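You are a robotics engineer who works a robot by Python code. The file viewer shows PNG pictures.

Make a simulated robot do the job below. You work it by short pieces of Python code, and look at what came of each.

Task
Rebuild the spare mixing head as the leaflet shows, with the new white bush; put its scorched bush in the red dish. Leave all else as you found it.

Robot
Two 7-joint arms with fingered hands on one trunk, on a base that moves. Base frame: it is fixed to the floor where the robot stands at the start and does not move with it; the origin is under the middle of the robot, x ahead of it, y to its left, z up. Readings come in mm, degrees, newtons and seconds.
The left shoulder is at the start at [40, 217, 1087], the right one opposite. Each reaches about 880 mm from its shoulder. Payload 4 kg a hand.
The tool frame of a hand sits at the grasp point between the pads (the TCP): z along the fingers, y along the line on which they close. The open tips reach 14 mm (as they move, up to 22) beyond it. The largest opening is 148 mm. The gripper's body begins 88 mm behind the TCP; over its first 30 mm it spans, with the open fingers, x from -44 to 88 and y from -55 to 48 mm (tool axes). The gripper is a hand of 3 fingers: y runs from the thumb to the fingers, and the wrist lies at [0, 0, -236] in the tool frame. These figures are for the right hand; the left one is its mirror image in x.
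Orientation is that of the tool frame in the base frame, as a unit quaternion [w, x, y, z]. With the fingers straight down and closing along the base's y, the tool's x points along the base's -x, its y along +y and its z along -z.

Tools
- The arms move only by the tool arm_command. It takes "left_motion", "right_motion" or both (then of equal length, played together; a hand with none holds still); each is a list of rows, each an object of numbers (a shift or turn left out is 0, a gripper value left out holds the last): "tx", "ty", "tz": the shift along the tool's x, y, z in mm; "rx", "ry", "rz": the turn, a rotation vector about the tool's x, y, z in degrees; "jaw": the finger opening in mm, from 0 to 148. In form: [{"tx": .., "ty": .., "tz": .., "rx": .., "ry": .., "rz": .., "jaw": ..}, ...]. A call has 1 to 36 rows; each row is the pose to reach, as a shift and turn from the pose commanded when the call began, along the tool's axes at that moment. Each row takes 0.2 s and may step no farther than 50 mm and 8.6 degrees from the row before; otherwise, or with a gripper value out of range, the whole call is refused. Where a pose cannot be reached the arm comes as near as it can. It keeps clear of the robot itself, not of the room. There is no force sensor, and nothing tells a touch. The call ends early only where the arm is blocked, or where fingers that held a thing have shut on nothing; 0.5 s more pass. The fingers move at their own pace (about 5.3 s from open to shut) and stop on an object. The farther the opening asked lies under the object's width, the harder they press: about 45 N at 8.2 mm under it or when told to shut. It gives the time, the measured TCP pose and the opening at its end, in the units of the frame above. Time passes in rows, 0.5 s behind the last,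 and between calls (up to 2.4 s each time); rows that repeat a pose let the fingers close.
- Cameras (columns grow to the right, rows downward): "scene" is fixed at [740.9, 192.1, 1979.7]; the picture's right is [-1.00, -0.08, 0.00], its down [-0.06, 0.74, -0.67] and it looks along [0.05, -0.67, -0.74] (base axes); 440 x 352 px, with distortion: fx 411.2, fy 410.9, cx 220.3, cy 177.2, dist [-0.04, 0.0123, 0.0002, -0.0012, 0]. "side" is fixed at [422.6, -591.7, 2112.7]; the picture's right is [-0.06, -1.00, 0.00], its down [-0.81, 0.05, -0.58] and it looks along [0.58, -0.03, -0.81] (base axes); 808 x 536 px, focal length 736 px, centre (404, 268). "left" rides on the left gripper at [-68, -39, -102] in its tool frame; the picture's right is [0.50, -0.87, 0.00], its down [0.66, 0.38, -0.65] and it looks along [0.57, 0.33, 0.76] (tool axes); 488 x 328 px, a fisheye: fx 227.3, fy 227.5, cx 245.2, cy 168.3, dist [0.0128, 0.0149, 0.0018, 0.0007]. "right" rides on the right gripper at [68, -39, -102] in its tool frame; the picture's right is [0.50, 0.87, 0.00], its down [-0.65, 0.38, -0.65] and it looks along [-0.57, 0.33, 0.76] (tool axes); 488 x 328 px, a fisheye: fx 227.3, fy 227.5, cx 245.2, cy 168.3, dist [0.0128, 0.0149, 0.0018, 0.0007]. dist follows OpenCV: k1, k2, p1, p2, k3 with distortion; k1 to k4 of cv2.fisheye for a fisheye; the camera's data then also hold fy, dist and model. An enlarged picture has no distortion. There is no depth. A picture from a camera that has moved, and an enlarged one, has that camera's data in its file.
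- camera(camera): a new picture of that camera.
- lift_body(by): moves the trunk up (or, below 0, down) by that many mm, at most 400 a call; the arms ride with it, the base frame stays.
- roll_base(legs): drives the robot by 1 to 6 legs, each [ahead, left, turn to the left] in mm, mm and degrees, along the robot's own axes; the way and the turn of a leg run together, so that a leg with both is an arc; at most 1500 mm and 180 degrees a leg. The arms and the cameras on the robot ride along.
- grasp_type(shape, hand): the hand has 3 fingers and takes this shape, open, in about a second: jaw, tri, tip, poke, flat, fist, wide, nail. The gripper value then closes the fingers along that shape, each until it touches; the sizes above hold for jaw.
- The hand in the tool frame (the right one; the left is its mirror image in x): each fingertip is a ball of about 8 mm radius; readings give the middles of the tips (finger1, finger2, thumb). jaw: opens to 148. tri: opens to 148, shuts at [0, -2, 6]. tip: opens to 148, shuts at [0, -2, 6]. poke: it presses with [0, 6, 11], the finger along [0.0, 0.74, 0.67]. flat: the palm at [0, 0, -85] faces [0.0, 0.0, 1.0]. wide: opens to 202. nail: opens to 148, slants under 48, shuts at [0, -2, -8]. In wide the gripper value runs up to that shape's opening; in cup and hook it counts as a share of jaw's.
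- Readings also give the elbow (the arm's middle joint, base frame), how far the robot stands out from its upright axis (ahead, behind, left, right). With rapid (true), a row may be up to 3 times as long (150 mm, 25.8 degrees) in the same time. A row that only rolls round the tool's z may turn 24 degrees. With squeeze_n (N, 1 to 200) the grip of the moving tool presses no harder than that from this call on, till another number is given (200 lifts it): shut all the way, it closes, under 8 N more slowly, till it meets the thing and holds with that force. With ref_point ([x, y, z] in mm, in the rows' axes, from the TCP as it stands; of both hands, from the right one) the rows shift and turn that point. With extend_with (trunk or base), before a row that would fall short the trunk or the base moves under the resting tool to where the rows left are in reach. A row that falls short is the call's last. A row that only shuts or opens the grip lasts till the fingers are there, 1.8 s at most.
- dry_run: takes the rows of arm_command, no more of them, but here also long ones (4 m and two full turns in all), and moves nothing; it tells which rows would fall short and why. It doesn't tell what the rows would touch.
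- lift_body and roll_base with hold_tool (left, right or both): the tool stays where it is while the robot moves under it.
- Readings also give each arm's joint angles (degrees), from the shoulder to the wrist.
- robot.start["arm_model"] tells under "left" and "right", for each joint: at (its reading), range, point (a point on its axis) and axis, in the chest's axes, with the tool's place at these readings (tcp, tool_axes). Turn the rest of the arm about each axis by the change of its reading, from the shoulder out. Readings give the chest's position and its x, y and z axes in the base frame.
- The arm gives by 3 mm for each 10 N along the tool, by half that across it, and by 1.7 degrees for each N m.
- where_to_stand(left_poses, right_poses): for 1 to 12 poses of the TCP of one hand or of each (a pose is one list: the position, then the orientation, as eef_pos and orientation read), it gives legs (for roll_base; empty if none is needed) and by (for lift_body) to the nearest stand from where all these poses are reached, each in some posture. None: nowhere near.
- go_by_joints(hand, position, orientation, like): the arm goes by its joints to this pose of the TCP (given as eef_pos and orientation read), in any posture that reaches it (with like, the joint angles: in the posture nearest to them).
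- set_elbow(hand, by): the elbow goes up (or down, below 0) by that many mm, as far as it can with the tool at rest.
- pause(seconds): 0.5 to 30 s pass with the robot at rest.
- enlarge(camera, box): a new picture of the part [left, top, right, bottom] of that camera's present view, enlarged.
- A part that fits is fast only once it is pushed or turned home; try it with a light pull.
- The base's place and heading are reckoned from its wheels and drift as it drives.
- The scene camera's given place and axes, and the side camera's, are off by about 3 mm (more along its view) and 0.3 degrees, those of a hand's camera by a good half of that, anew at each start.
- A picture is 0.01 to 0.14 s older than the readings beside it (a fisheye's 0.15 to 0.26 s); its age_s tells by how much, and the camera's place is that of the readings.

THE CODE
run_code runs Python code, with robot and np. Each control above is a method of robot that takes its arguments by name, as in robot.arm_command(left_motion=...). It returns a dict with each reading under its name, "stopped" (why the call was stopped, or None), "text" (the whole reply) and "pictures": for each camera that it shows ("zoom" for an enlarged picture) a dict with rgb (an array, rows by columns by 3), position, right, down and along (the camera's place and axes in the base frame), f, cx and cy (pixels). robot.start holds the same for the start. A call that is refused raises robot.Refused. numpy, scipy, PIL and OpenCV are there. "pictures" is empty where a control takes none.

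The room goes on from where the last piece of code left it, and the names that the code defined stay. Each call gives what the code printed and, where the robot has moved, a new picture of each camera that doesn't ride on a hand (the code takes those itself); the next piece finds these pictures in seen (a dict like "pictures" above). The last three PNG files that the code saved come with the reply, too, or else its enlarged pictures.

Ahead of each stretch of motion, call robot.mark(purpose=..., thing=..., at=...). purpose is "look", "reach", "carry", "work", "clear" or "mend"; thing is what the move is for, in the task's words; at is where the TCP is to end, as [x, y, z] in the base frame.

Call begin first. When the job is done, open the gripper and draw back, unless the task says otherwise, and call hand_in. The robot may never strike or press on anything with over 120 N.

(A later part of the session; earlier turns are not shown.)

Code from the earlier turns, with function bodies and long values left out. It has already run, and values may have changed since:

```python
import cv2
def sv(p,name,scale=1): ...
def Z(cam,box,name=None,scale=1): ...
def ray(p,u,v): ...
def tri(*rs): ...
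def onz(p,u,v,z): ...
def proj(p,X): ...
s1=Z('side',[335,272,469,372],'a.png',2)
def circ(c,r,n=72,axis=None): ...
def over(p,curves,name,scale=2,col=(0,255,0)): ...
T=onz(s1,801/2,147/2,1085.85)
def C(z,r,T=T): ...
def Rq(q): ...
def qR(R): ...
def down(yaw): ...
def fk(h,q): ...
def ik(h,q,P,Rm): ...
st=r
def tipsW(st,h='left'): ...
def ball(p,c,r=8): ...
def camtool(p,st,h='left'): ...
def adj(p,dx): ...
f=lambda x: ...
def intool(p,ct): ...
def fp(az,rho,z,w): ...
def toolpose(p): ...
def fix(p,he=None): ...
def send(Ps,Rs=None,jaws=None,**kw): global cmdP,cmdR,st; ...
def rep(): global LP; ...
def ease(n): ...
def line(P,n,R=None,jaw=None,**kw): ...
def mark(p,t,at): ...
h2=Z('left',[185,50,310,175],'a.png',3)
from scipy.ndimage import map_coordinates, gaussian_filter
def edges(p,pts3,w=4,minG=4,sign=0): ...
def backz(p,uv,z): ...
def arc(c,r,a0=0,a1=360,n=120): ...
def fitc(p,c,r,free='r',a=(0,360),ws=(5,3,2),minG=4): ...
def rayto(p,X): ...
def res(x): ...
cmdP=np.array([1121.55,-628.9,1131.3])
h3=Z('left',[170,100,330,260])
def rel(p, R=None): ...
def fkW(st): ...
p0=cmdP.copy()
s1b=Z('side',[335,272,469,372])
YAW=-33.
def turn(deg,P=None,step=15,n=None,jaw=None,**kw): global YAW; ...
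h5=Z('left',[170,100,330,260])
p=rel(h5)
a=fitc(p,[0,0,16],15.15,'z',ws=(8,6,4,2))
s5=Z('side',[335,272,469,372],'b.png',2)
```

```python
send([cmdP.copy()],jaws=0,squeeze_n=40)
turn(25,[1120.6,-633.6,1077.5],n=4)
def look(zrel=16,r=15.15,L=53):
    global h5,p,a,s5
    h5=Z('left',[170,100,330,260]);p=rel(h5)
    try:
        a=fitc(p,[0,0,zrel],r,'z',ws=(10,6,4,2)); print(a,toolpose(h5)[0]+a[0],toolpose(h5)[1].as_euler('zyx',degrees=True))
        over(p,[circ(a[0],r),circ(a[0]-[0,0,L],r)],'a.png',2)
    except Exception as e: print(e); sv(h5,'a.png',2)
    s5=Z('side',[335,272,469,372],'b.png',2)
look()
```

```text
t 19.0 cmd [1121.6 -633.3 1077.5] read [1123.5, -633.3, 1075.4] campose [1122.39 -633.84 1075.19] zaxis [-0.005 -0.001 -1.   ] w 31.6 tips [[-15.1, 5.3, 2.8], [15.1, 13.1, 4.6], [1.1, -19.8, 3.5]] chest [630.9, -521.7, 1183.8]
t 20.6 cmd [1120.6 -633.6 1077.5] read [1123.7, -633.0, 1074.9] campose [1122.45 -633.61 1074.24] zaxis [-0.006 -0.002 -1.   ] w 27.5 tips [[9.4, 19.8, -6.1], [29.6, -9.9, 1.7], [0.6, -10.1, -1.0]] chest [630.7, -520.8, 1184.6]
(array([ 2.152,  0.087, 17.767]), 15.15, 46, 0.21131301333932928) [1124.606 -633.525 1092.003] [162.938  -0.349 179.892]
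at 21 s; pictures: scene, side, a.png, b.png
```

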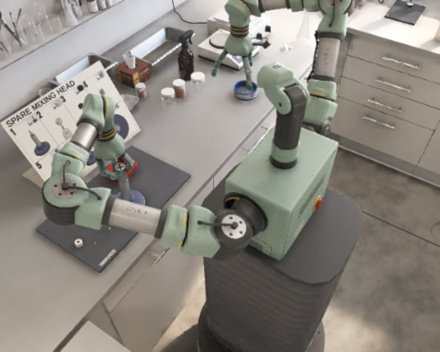

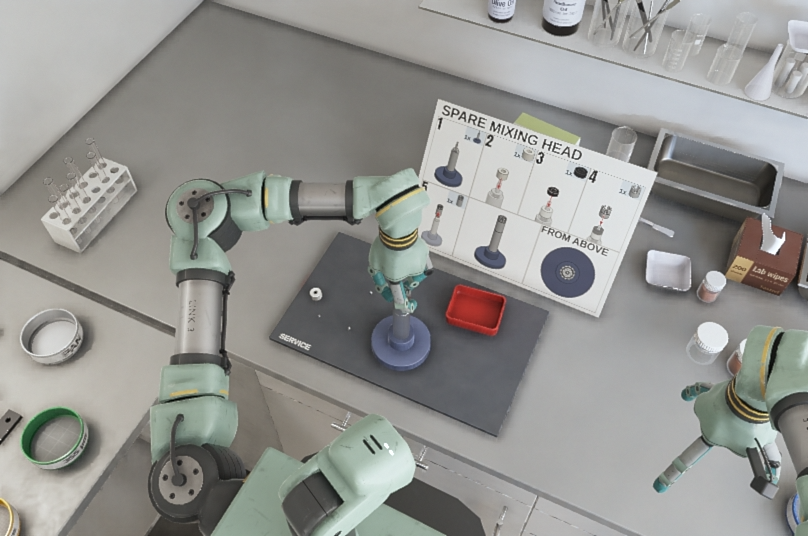

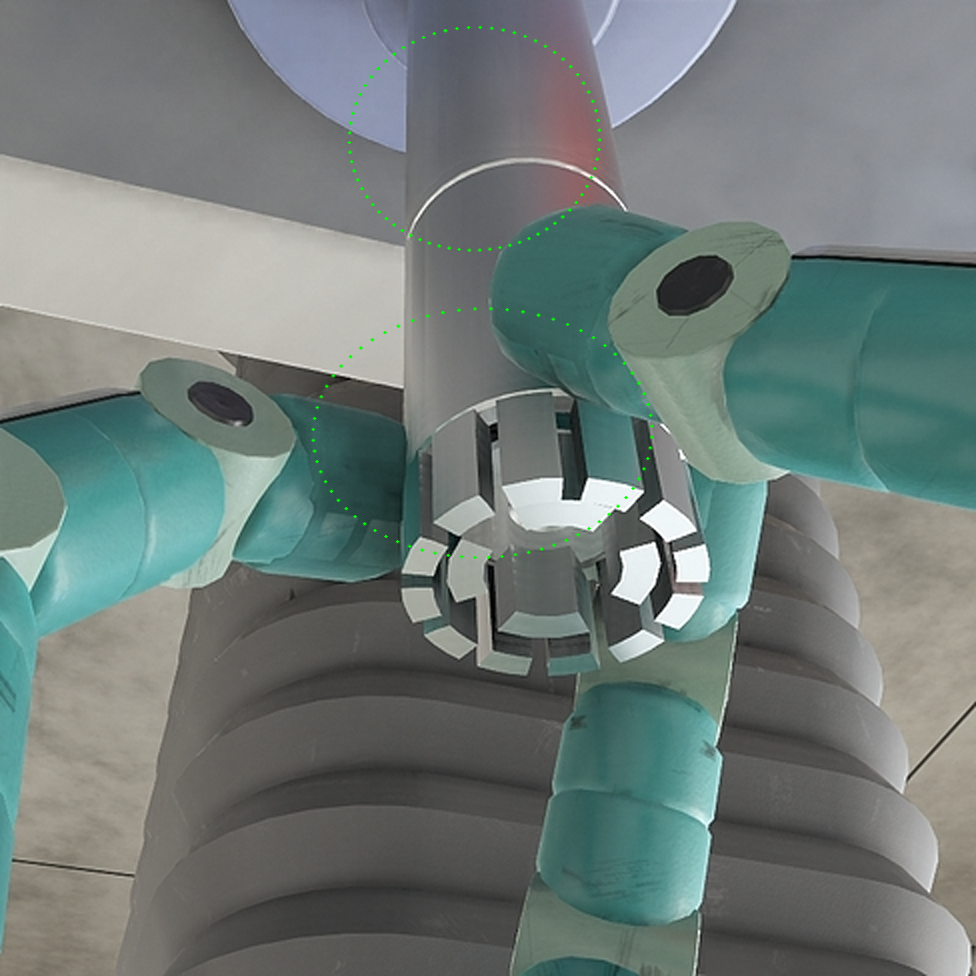

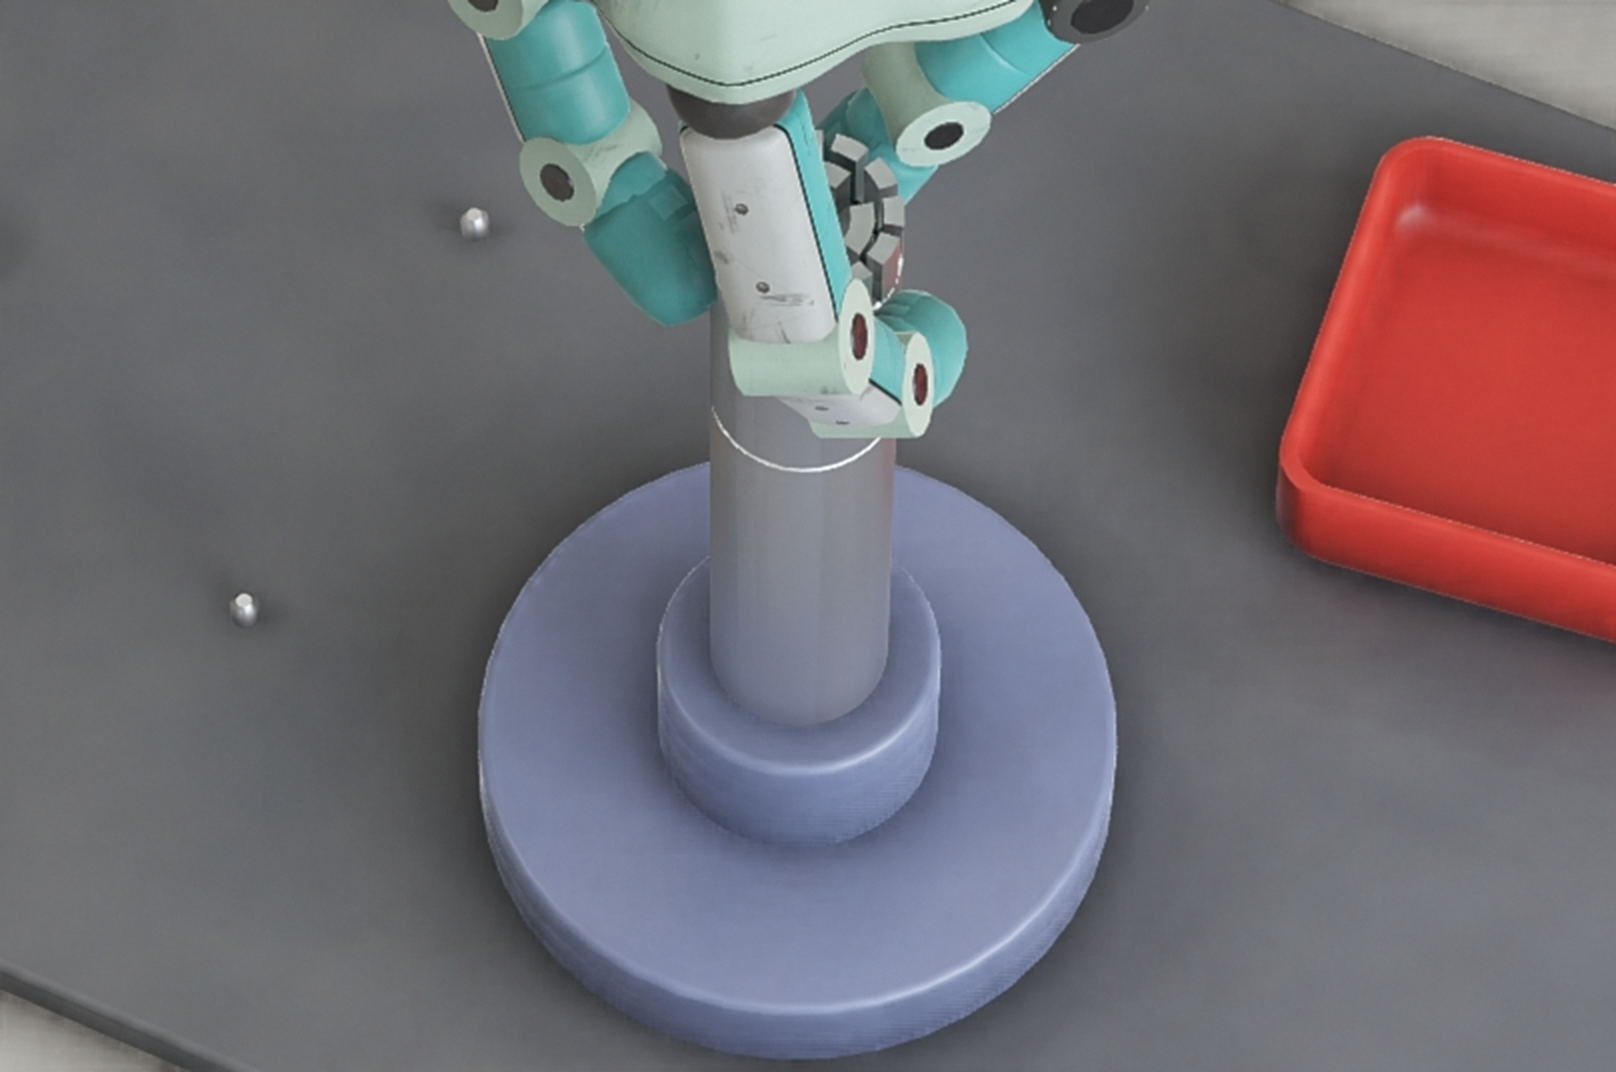

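```python
h6=Z('left',[215,140,315,240]);p6=rel(h6)
o_,d_=ray(p,556/2,577/2); c0=o_+d_*(18-o_[2])/d_[2]
a6=fitc(p6,c0,15.15,'z',ws=(10,6,4,2));print(a6,toolpose(h6)[0]+a6[0])
def topview(p,c,half=18,n=480):
    g=np.linspace(half,-half,n); X,Y=np.meshgrid(g,g,indexing='ij')
    uv=proj(p,np.c_[X.ravel()+c[0],Y.ravel()+c[1],np.full(n*n,c[2])])-.5
    return cv2.remap(np.ascontiguousarray(p['rgb']),uv[:,0].reshape(n,n).astype('f4'),uv[:,1].reshape(n,n).astype('f4'),cv2.INTER_CUBIC)
sv(np.hstack([topview(rel(h2),[-1.765,-4.855,-39.007]),topview(p6,a6[0])]),'a.png',1.5)
hb=Z('left',[180,30,320,170],'b.png',2)
cb=Z('scene',[88,158,161,218],'c.png',2)
for pp,cc in ((s1,[T[0],T[1],900]),(s5,[T[0]-9,T[1]+1.4,900])): print(fitc(pp,cc,55,'r',a=(110,250),minG=2))
print(st['text'])
```

```text
(array([-18.196,  -2.827,  17.798]), 15.15, 99, 0.1355520343371186) [1104.257 -636.438 1092.033]
(array([1116.945, -627.432,  900.   ]), np.float64(55.43644653253388), 119, 0.05956577230305271)
(array([1108.573, -625.543,  900.   ]), np.float64(55.05756504424213), 120, 0.05911653271018125)
t: 20.6
left_eef_pos: [1123.7, -633.0, 1074.9]
left_orientation: [-0.003, -0.147, 0.989, -0.002]
left_grip_width: 27.5
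left_shape: jaw
left_fingertips: [[9.4, 19.8, -6.1], [29.6, -9.9, 1.7], [0.6, -10.1, -1.0]]
left_joint angles: [109.7, 33.8, -95.2, 100.0, -110.1, 113.3, -14.2]
left_elbow: [1120.4, -354.6, 1290.3]
right_eef_pos: [776.1, -1019.4, 1180.4]
right_orientation: [-0.002, 0.261, 0.965, 0.001]
right_grip_width: 147.7
right_shape: jaw
right_fingertips: [[70.9, 40.6, 6.6], [-71.0, 40.8, 6.4], [-0.2, -81.5, 5.9]]
right_joint angles: [-8.7, 141.5, 12.2, 108.2, -67.2, 89.2, 85.1]
right_elbow: [501.2, -955.0, 1468.1]
left joints allow a turn about the tool's z of: [160.0, -210.0]
trunk travel left (down, up): [-356.0, 149.0]
robot x, y, heading: [624.0, -517.8, -30.0]
stands out: [593.0, 276.0, 462.0, 515.0]
chest position: [630.7, -520.8, 1184.6]
chest axes: [[0.8637, -0.504, -0.0051], [0.504, 0.8637, -0.0006], [0.0047, -0.0021, 1.0]]
at 21 s; pictures: a.png, b.png, c.png
```

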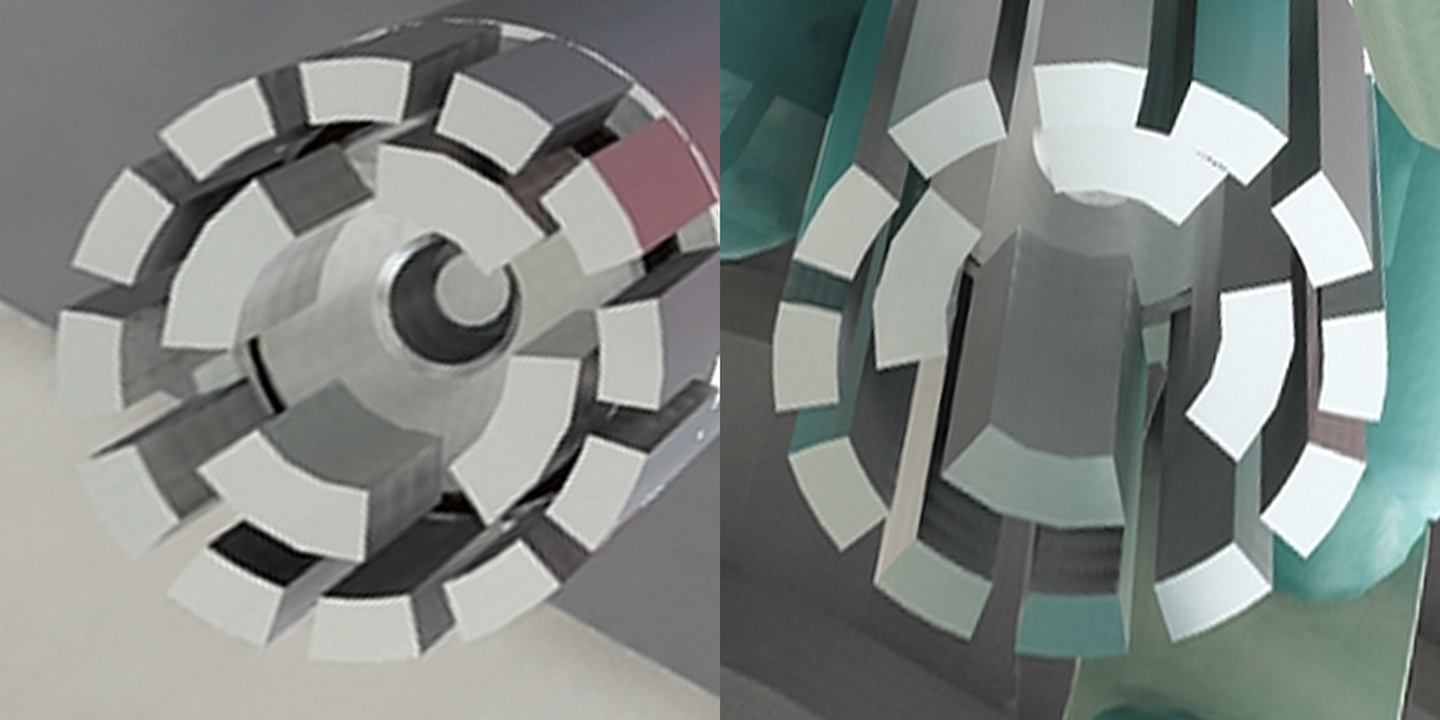

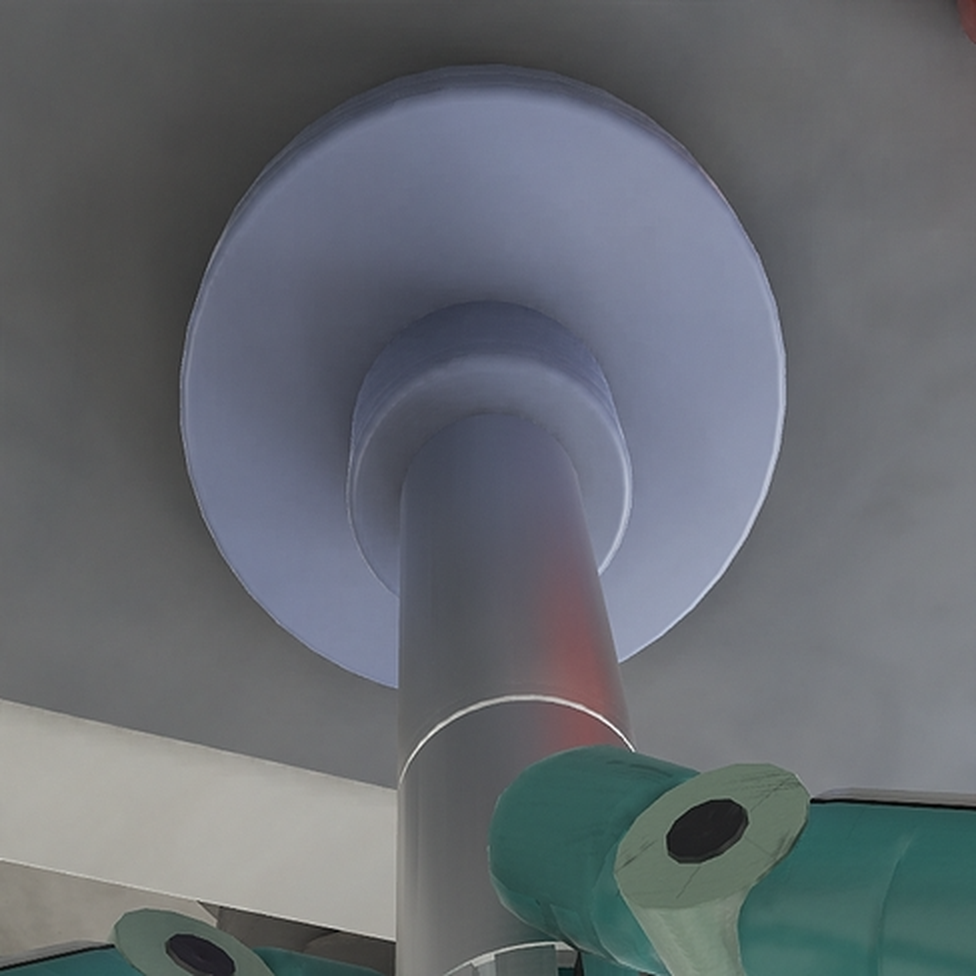

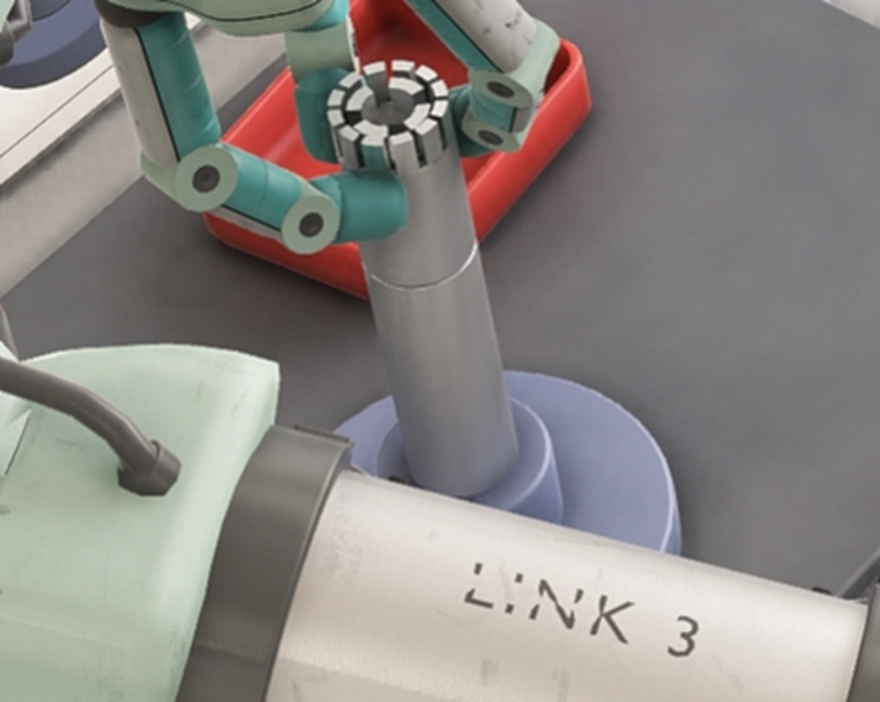

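```python
mark('mend','spare mixing head',[1111.7,-632.2,1077.5])
send([[1116,-632.9,1077],[1111.7,-632.2,1077],[1111.7,-632.2,1077]],jaws=52,squeeze_n=10)
look()
```

```text
t 22.1 cmd [1111.7 -632.2 1077. ] read [1112.4, -634.1, 1076.3] campose [1111.16 -633.89 1075.15] zaxis [-0.004  0.002 -1.   ] w 52.6 tips [[-30.6, 18.7, 5.8], [29.1, 16.7, 6.0], [-0.6, -35.6, 5.8]] chest [629.5, -522.4, 1185.5]
(array([-8.524,  1.039,  5.349]), 15.15, 79, 0.12544147793268756) [1102.633 -632.846 1080.503] [ 162.998   -0.245 -179.913]
at 22 s; pictures: scene, side, a.png, b.png
```

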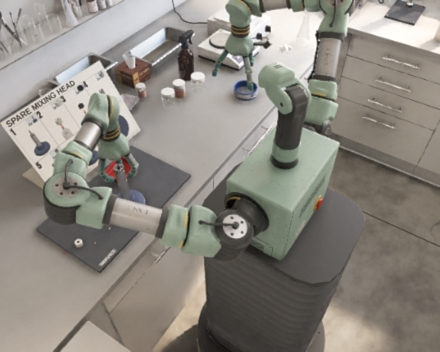

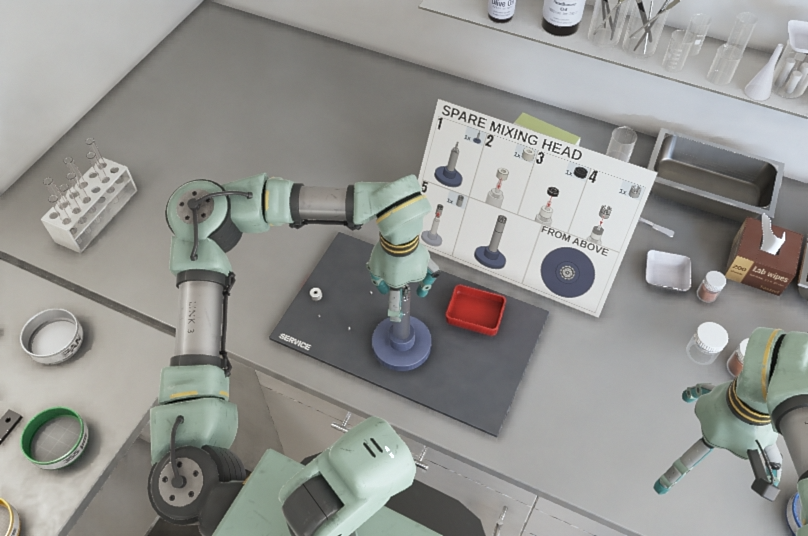

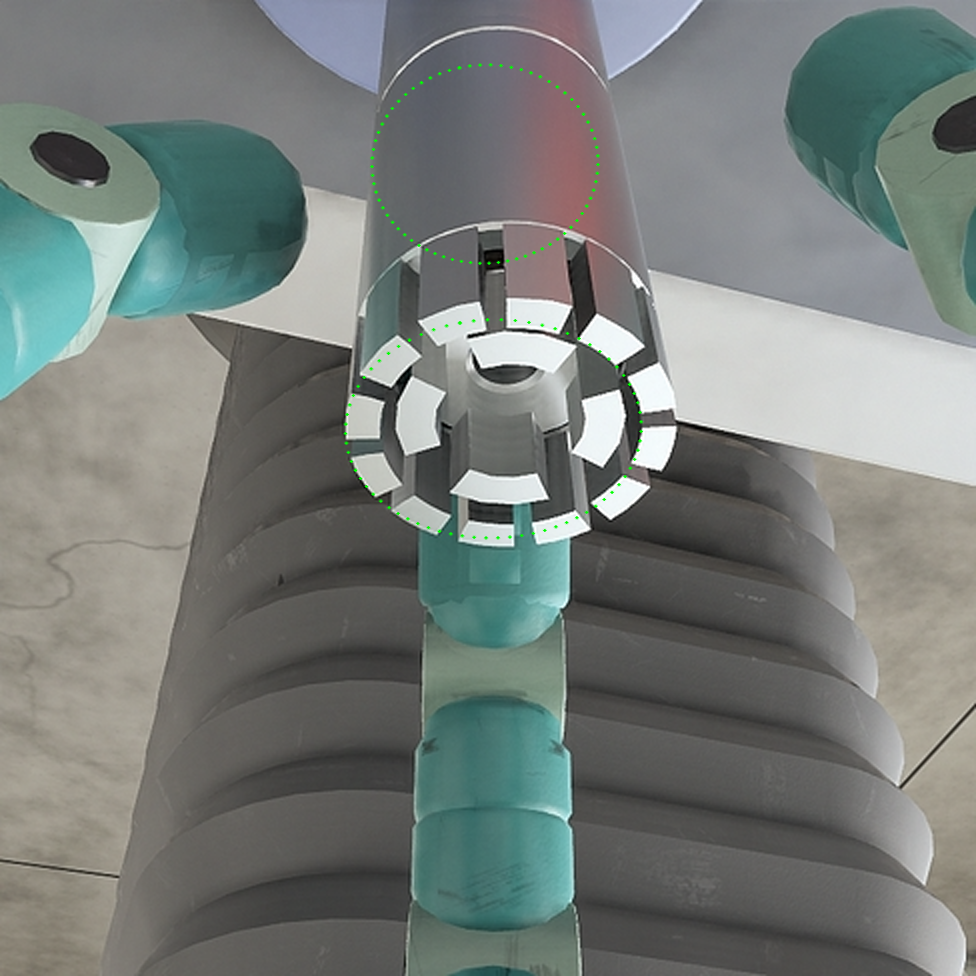

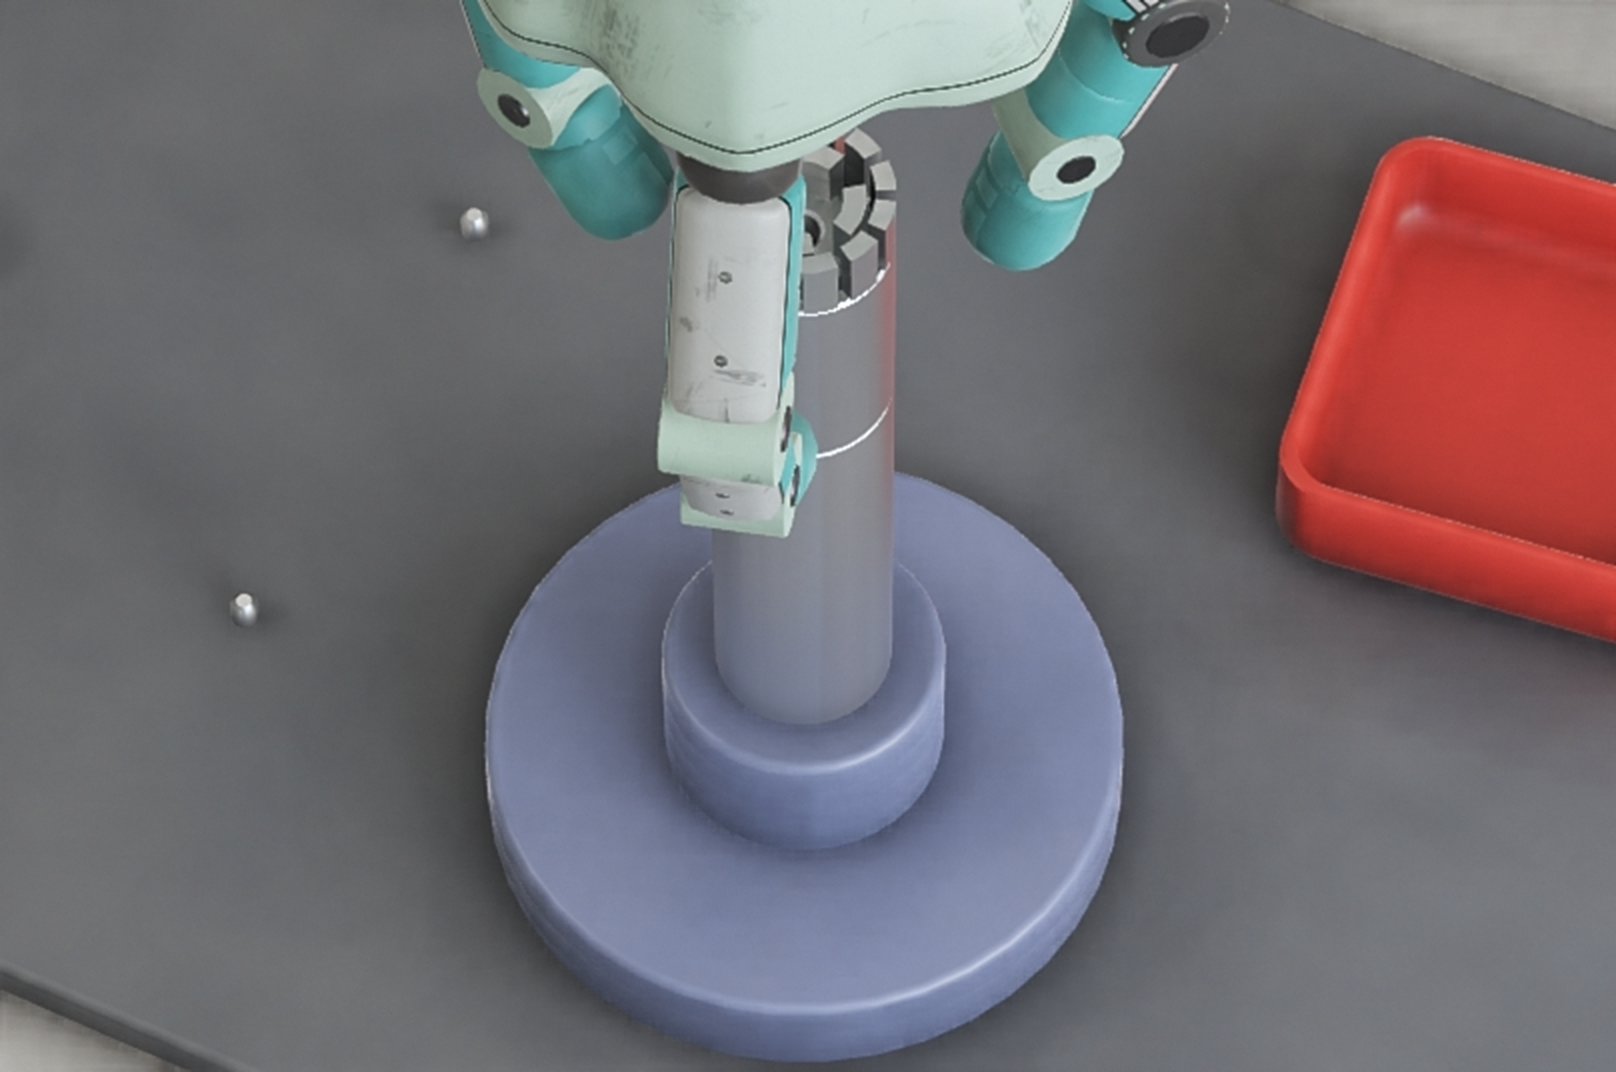

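```python
def samp(p,X):
    uv=proj(p,X)-.5; return map_coordinates(p['rgb'].astype(float).mean(2),[uv[:,1],uv[:,0]],order=1)
def phase(p,c,r,k):
    t=np.linspace(0,2*np.pi,720,endpoint=False); v=samp(p,np.array(c)+r*np.c_[np.cos(t),np.sin(t),0*t])
    return np.degrees(np.angle((v*np.exp(1j*k*t)).sum()))/k%(360/k)
def coarse(p,c,r,span=4,zspan=4):
    g=gaussian_filter(p['rgb'].astype(float).mean(2),1.2); gy,gx=np.gradient(g); best=(-1,None)
    o_,d_=rayto(p,c); e1=np.cross(d_,[0,0,1.]);e1/=np.linalg.norm(e1);e2=np.cross(d_,e1)
    for w in np.arange(-zspan,zspan+.1,2):
      for u in np.arange(-span,span+.01,.4):
        for v in np.arange(-span,span+.01,.4):
            cc=np.array(c)+u*e1+v*e2+w*d_; uv=proj(p,arc(cc,r,0,360,61)); tg=np.gradient(uv,axis=0); tg/=np.linalg.norm(tg,axis=1)[:,None]
            q=[uv[:,1]-.5,uv[:,0]-.5]; sc=np.sqrt(abs(map_coordinates(gx,q,order=1)*tg[:,1]-map_coordinates(gy,q,order=1)*tg[:,0])).mean()
            if sc>best[0]: best=(sc,cc)
    return best[1]
def seamz(p,c,r=15.15,lo=45,hi=70):
    d=p['position'][:2]-c[:2];az=np.degrees(np.arctan2(d[1],d[0])); zs=np.arange(lo,hi,.1)
    v=np.array([samp(p,arc(np.array(c)-[0,0,z],r,az-25,az+25,30)).mean() for z in zs]); return zs[v.argmax()]
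def look(zrel=16,r=15.15,L=53,c0=(0,0),side=True):
    global h5,p,a,s5
    h5=Z('left',[190,95,310,215]);p=rel(h5)
    a=fitc(p,coarse(p,[*c0,zrel],r),r,'z',ws=(4,3,2)); print('rel',a,'world',toolpose(h5)[0]+a[0],'phase stator',phase(p,a[0],13.7,12).round(1),'rotor',phase(p,a[0]-[0,0,1],9.2,4).round(1),'seam',seamz(p,a[0]).round(2))
    over(p,[circ(a[0],r),circ(a[0]-[0,0,L],r)],'a.png',2)
    if side: s5=Z('side',[335,272,469,372],'b.png',2)
for hh,zz in ((h2,[-1.765,-4.855,-39.007]),(h3,[2.006,1.285,15.258])):
    p=rel(hh);zz=np.array(zz);print(phase(p,zz,13.7,12),phase(p,zz-[0,0,1],9.2,4),seamz(p,zz))
look()
print(fitc(s5,[T[0]-9,T[1]+1.4,900],55.3,'n',a=(110,250),minG=2),fitc(s1,[T[0],T[1],900],55.3,'n',a=(110,250),minG=2))
cb=Z('scene',[88,158,161,218],'c.png',3)
```

```text
0.9178753168141389 61.69828309588284 52.2000000000001
0.9922208743125839 61.31312153667231 52.60000000000011
rel (array([ 1.014, -2.389, 15.769]), 15.15, 101, 0.05431268954079016) world [1112.171 -636.275 1090.924] phase stator 9.1 rotor 72.2 seam 52.2
(array([1108.226, -626.73 ,  900.   ]), 55.3, 120, 0.06790304347761023) (array([1116.788, -627.454,  900.   ]), 55.3, 120, 0.06002437872280808)
at 22 s; pictures: a.png, b.png, c.png
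```

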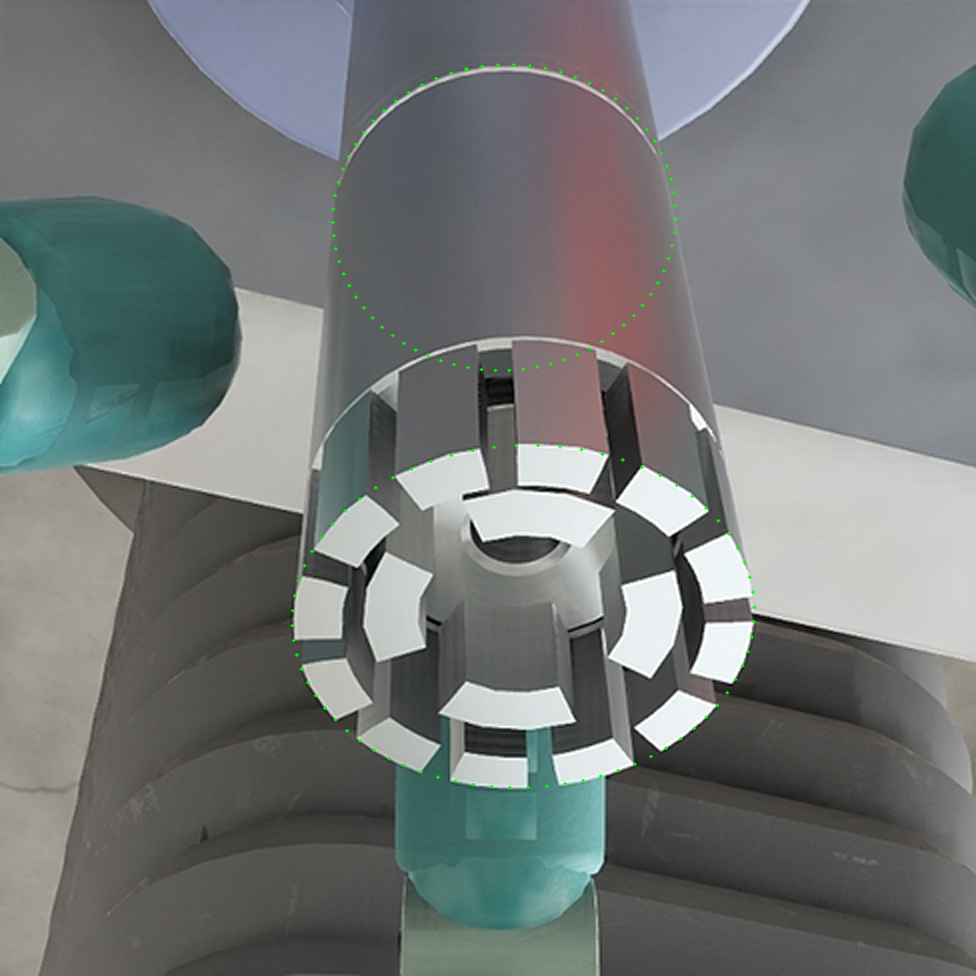

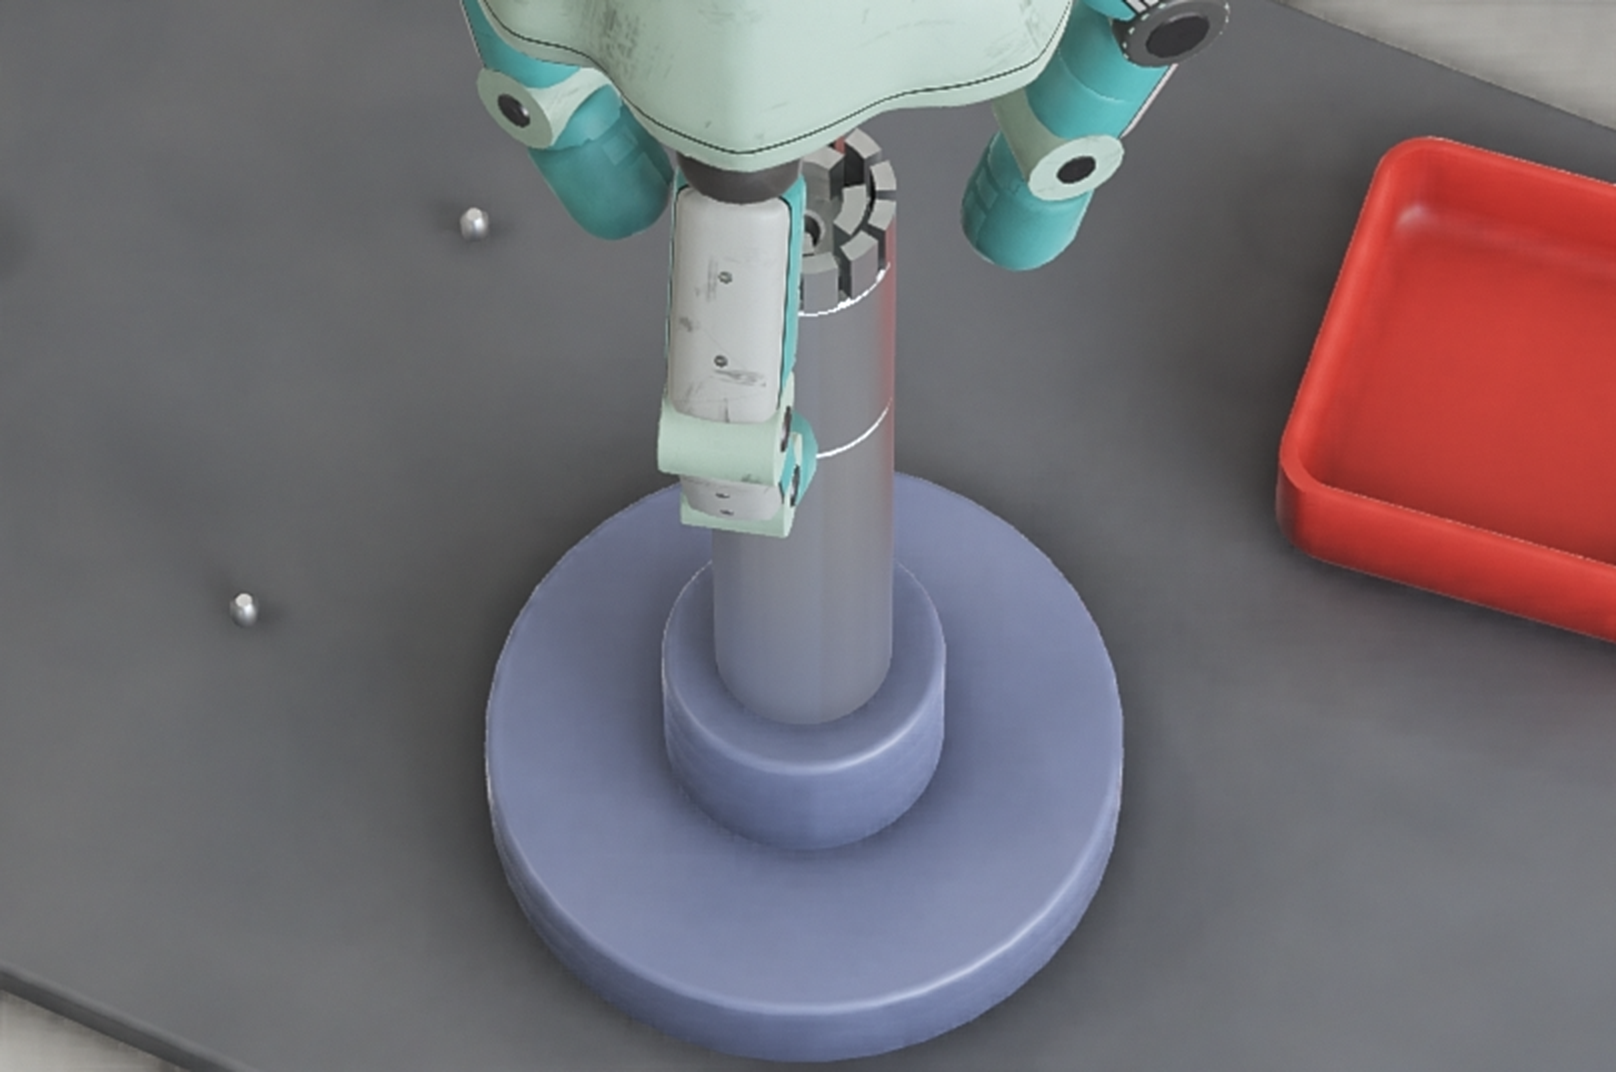

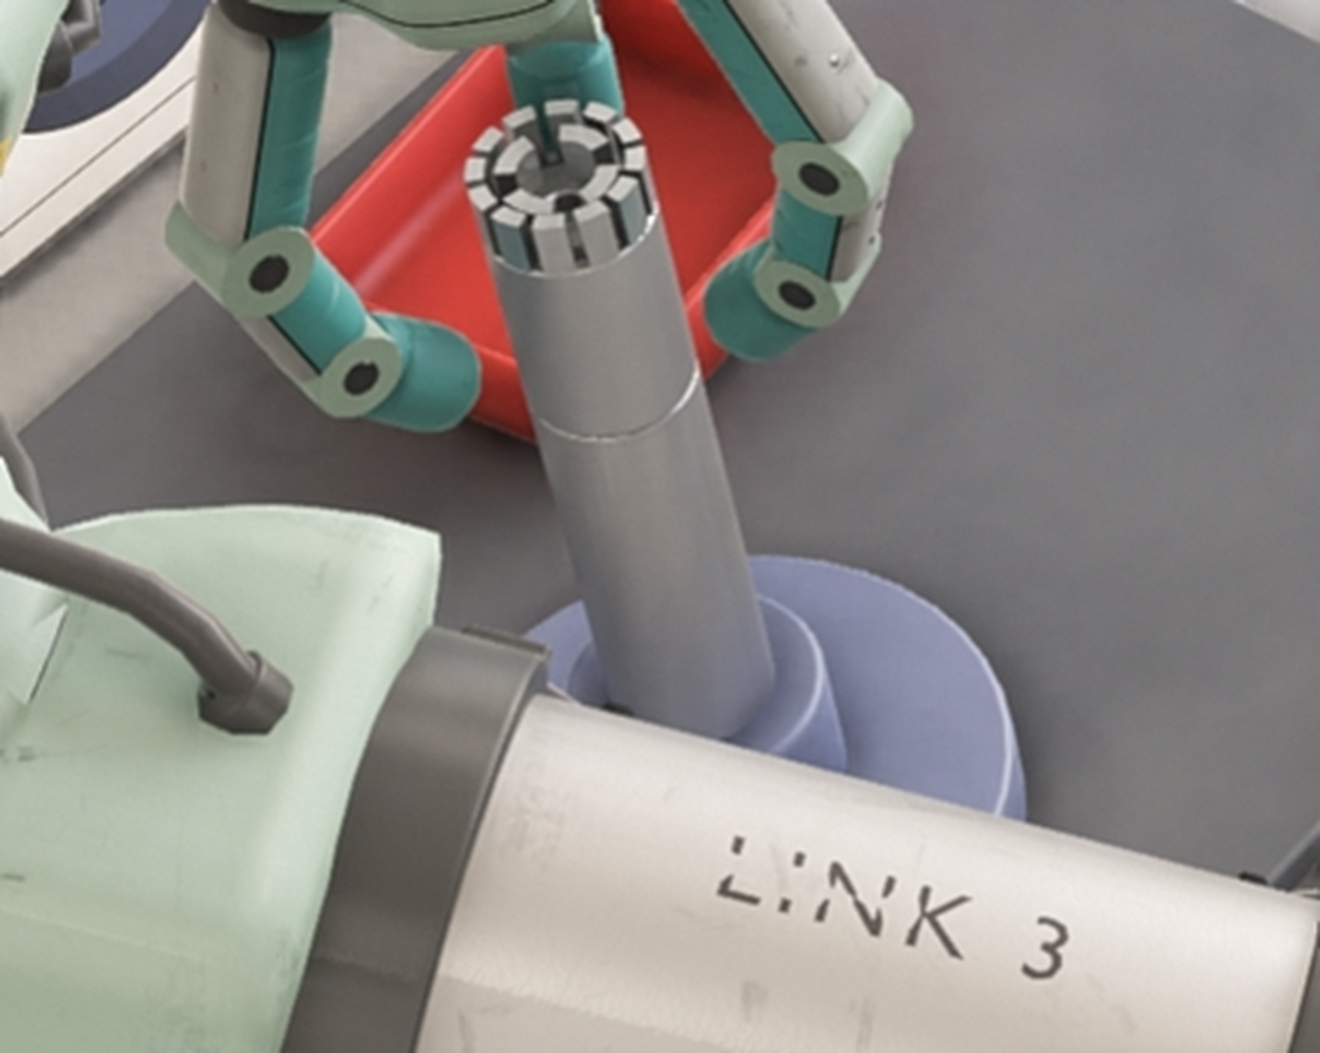

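```python
print('mid state',phase(p6,a6[0],13.7,12),phase(p6,a6[0]-[0,0,1],9.2,4))
mark('work','slotted outer sleeve of the mixing head',[1112.5,-634.4,1078])
P=np.array([1112.5,-634.4,1077])
send([P,P,P],jaws=[45,0,0],squeeze_n=10)
look(side=False)
turn(40,P+[0,0,1.5],n=5)
look()
```

```text
mid state 28.48167054540858 75.88925673405886
t 24.1 cmd [1112.5 -634.4 1077. ] read [1111.5, -636.1, 1076.5] campose [1112.19 -636.43 1076.27] zaxis [-0.002  0.002 -1.   ] w 25.4 tips [[-19.1, 11.5, 6.3], [18.1, 10.3, 6.0], [-0.2, -19.7, 5.4]] chest [629.2, -522.3, 1185.6]
rel (array([-0.484,  1.26 , 15.832]), 15.15, 101, 0.03939049281388307) world [1111.704 -635.175 1092.104] phase stator 9.2 rotor 72.2 seam 52.7
t 25.7 cmd [1112.5 -634.4 1078.5] read [1112.0, -636.5, 1076.3] campose [1111.45 -636.06 1076.37] zaxis [-0.004  0.    -1.   ] w 25.3 tips [[-18.9, 10.7, 6.7], [18.1, 10.3, 6.0], [-0.2, -19.7, 5.4]] chest [630.0, -522.7, 1185.7]
rel (array([-0.84 ,  0.556, 15.263]), 15.15, 103, 0.03990087682663912) world [1110.608 -635.505 1091.636] phase stator 16.3 rotor 72.5 seam 52.6
at 26 s; pictures: scene, side, a.png, b.png
```

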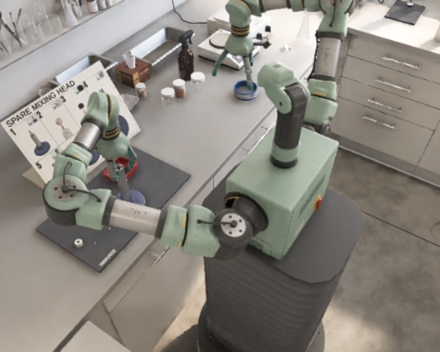

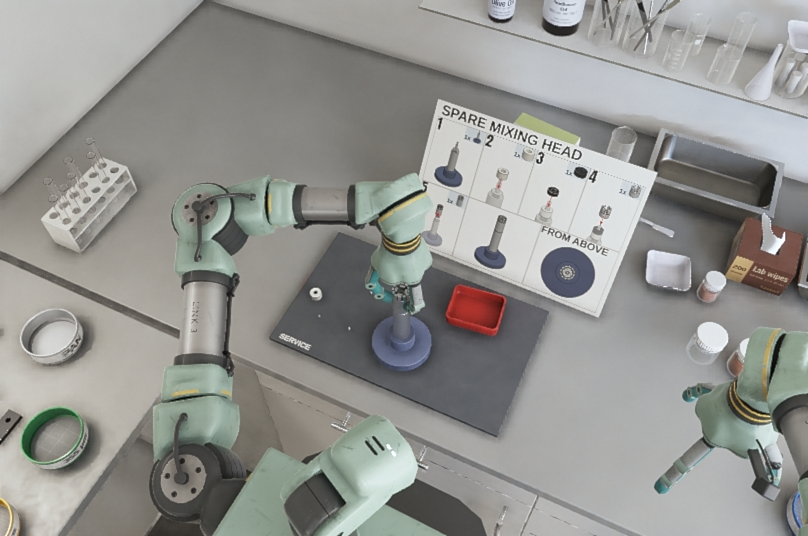

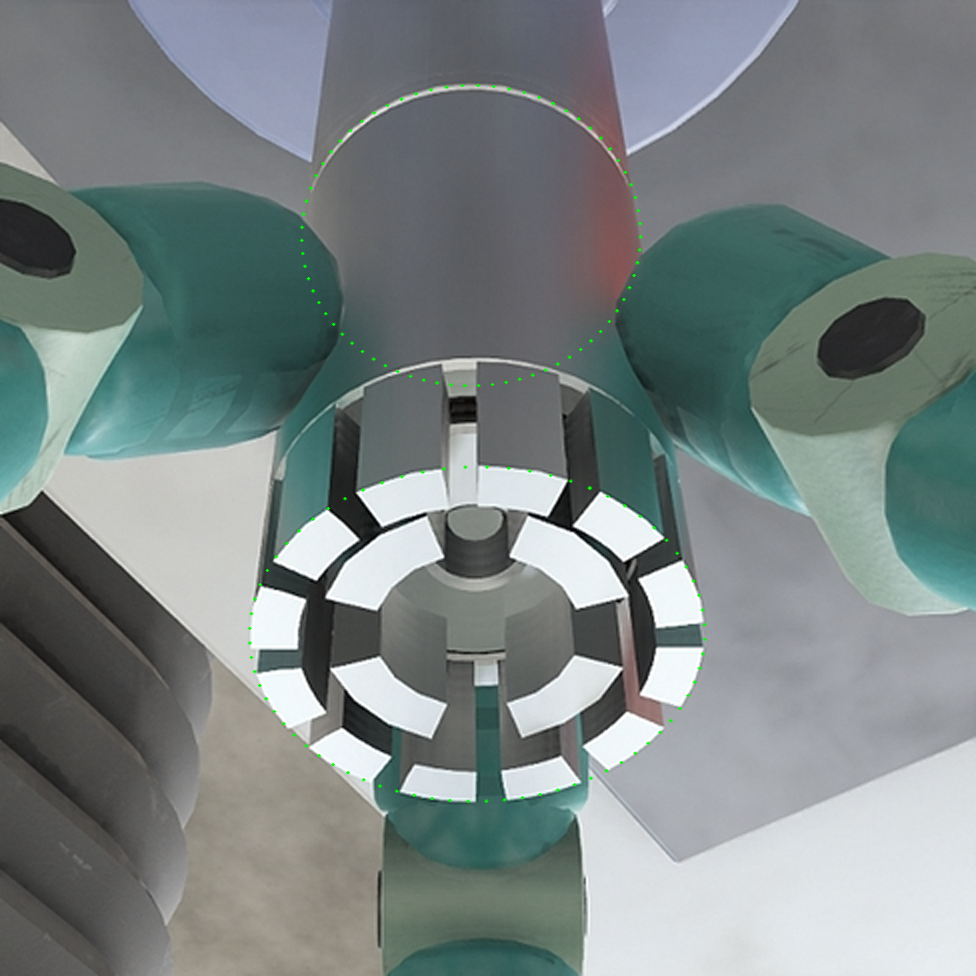

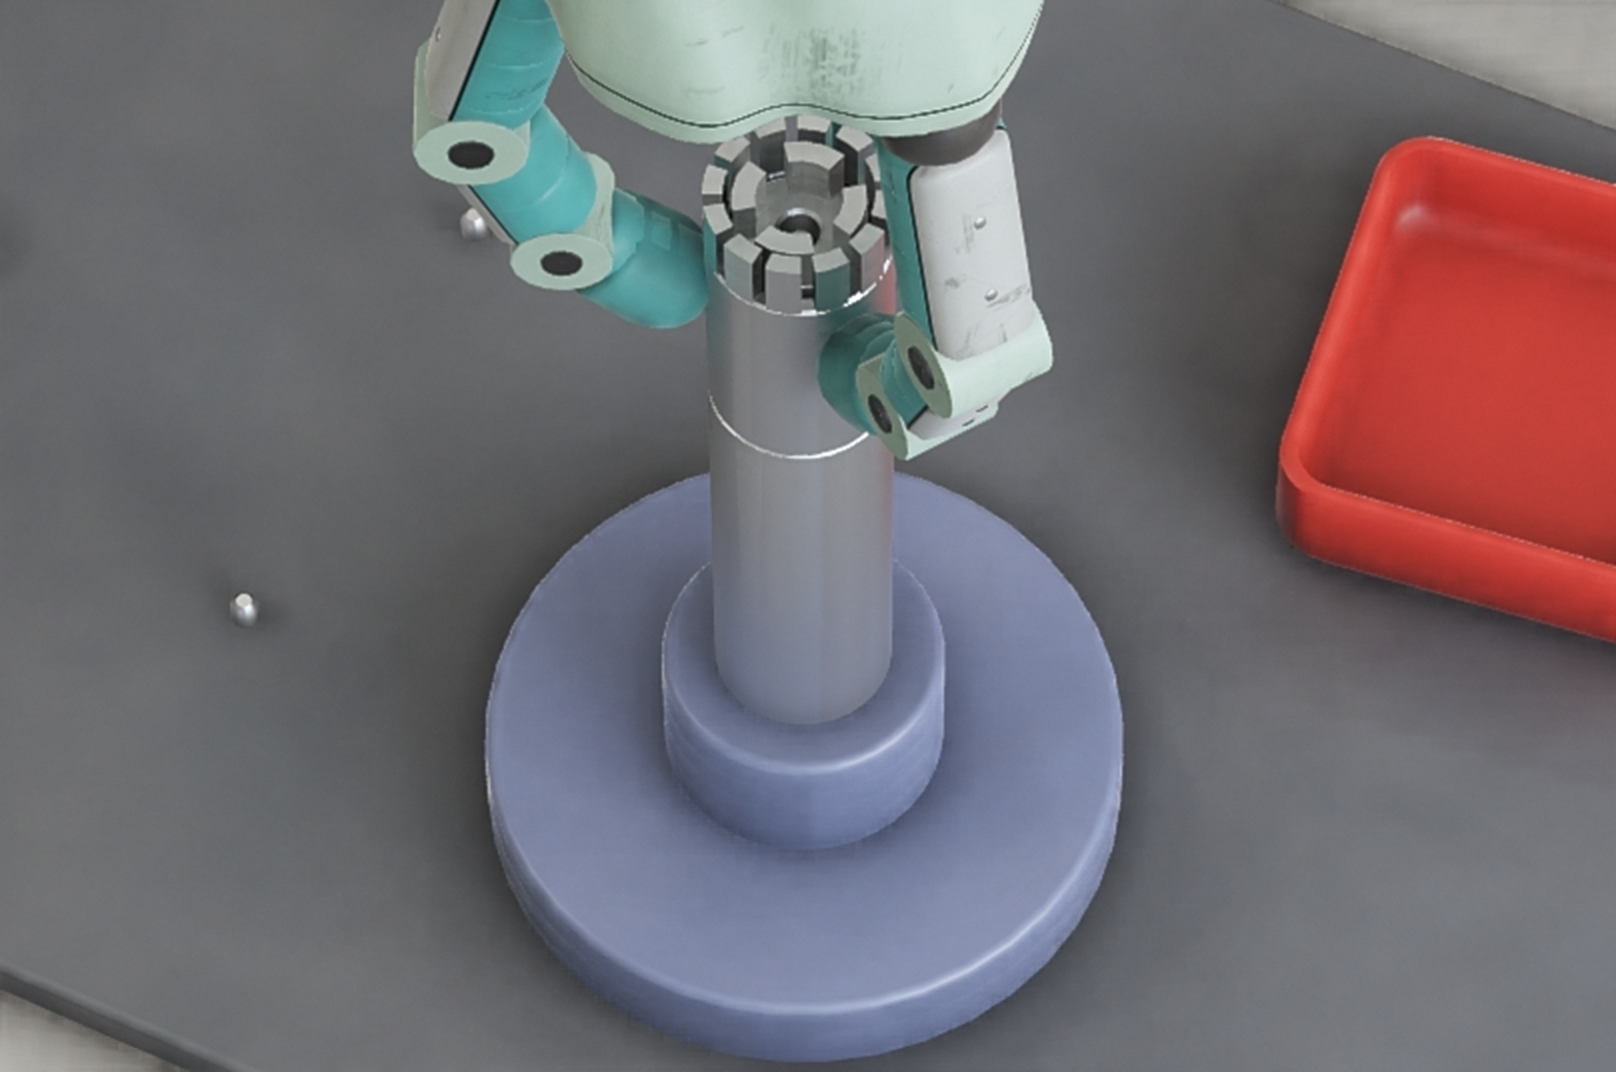

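```python
print([l for l in st['text'].split('\n') if 'allow' in l], st['left_joint angles'])
turn(155,[1112.0,-633.8,1079.2],n=9)
look()
print([l for l in st['text'].split('\n') if 'allow' in l], st['left_joint angles'])
```

```text
["left joints allow a turn about the tool's z of: [200.0, -170.0]"] [106.6, 33.4, -89.9, 101.5, -114.6, 118.4, 26.0]
t 28.6 cmd [1112.  -633.8 1079.2] read [1113.5, -634.1, 1078.5] campose [1113.03 -634.14 1079.03] zaxis [ 0.     0.001 -1.   ] w 25.2 tips [[-18.1, 11.0, 6.3], [18.1, 10.3, 6.0], [-0.2, -19.7, 5.4]] chest [629.8, -522.0, 1186.0]
rel (array([ 0.96 , -0.964, 15.221]), 15.15, 99, 0.04228615691140192) world [1113.987 -635.107 1094.256] phase stator 22.1 rotor 72.3 seam 53.1
["left joints allow a turn about the tool's z of: [350.0, -20.0]"] [93.1, 31.5, -69.8, 101.6, -139.5, 143.5, 167.2]
at 29 s; pictures: scene, side, a.png, b.png
```

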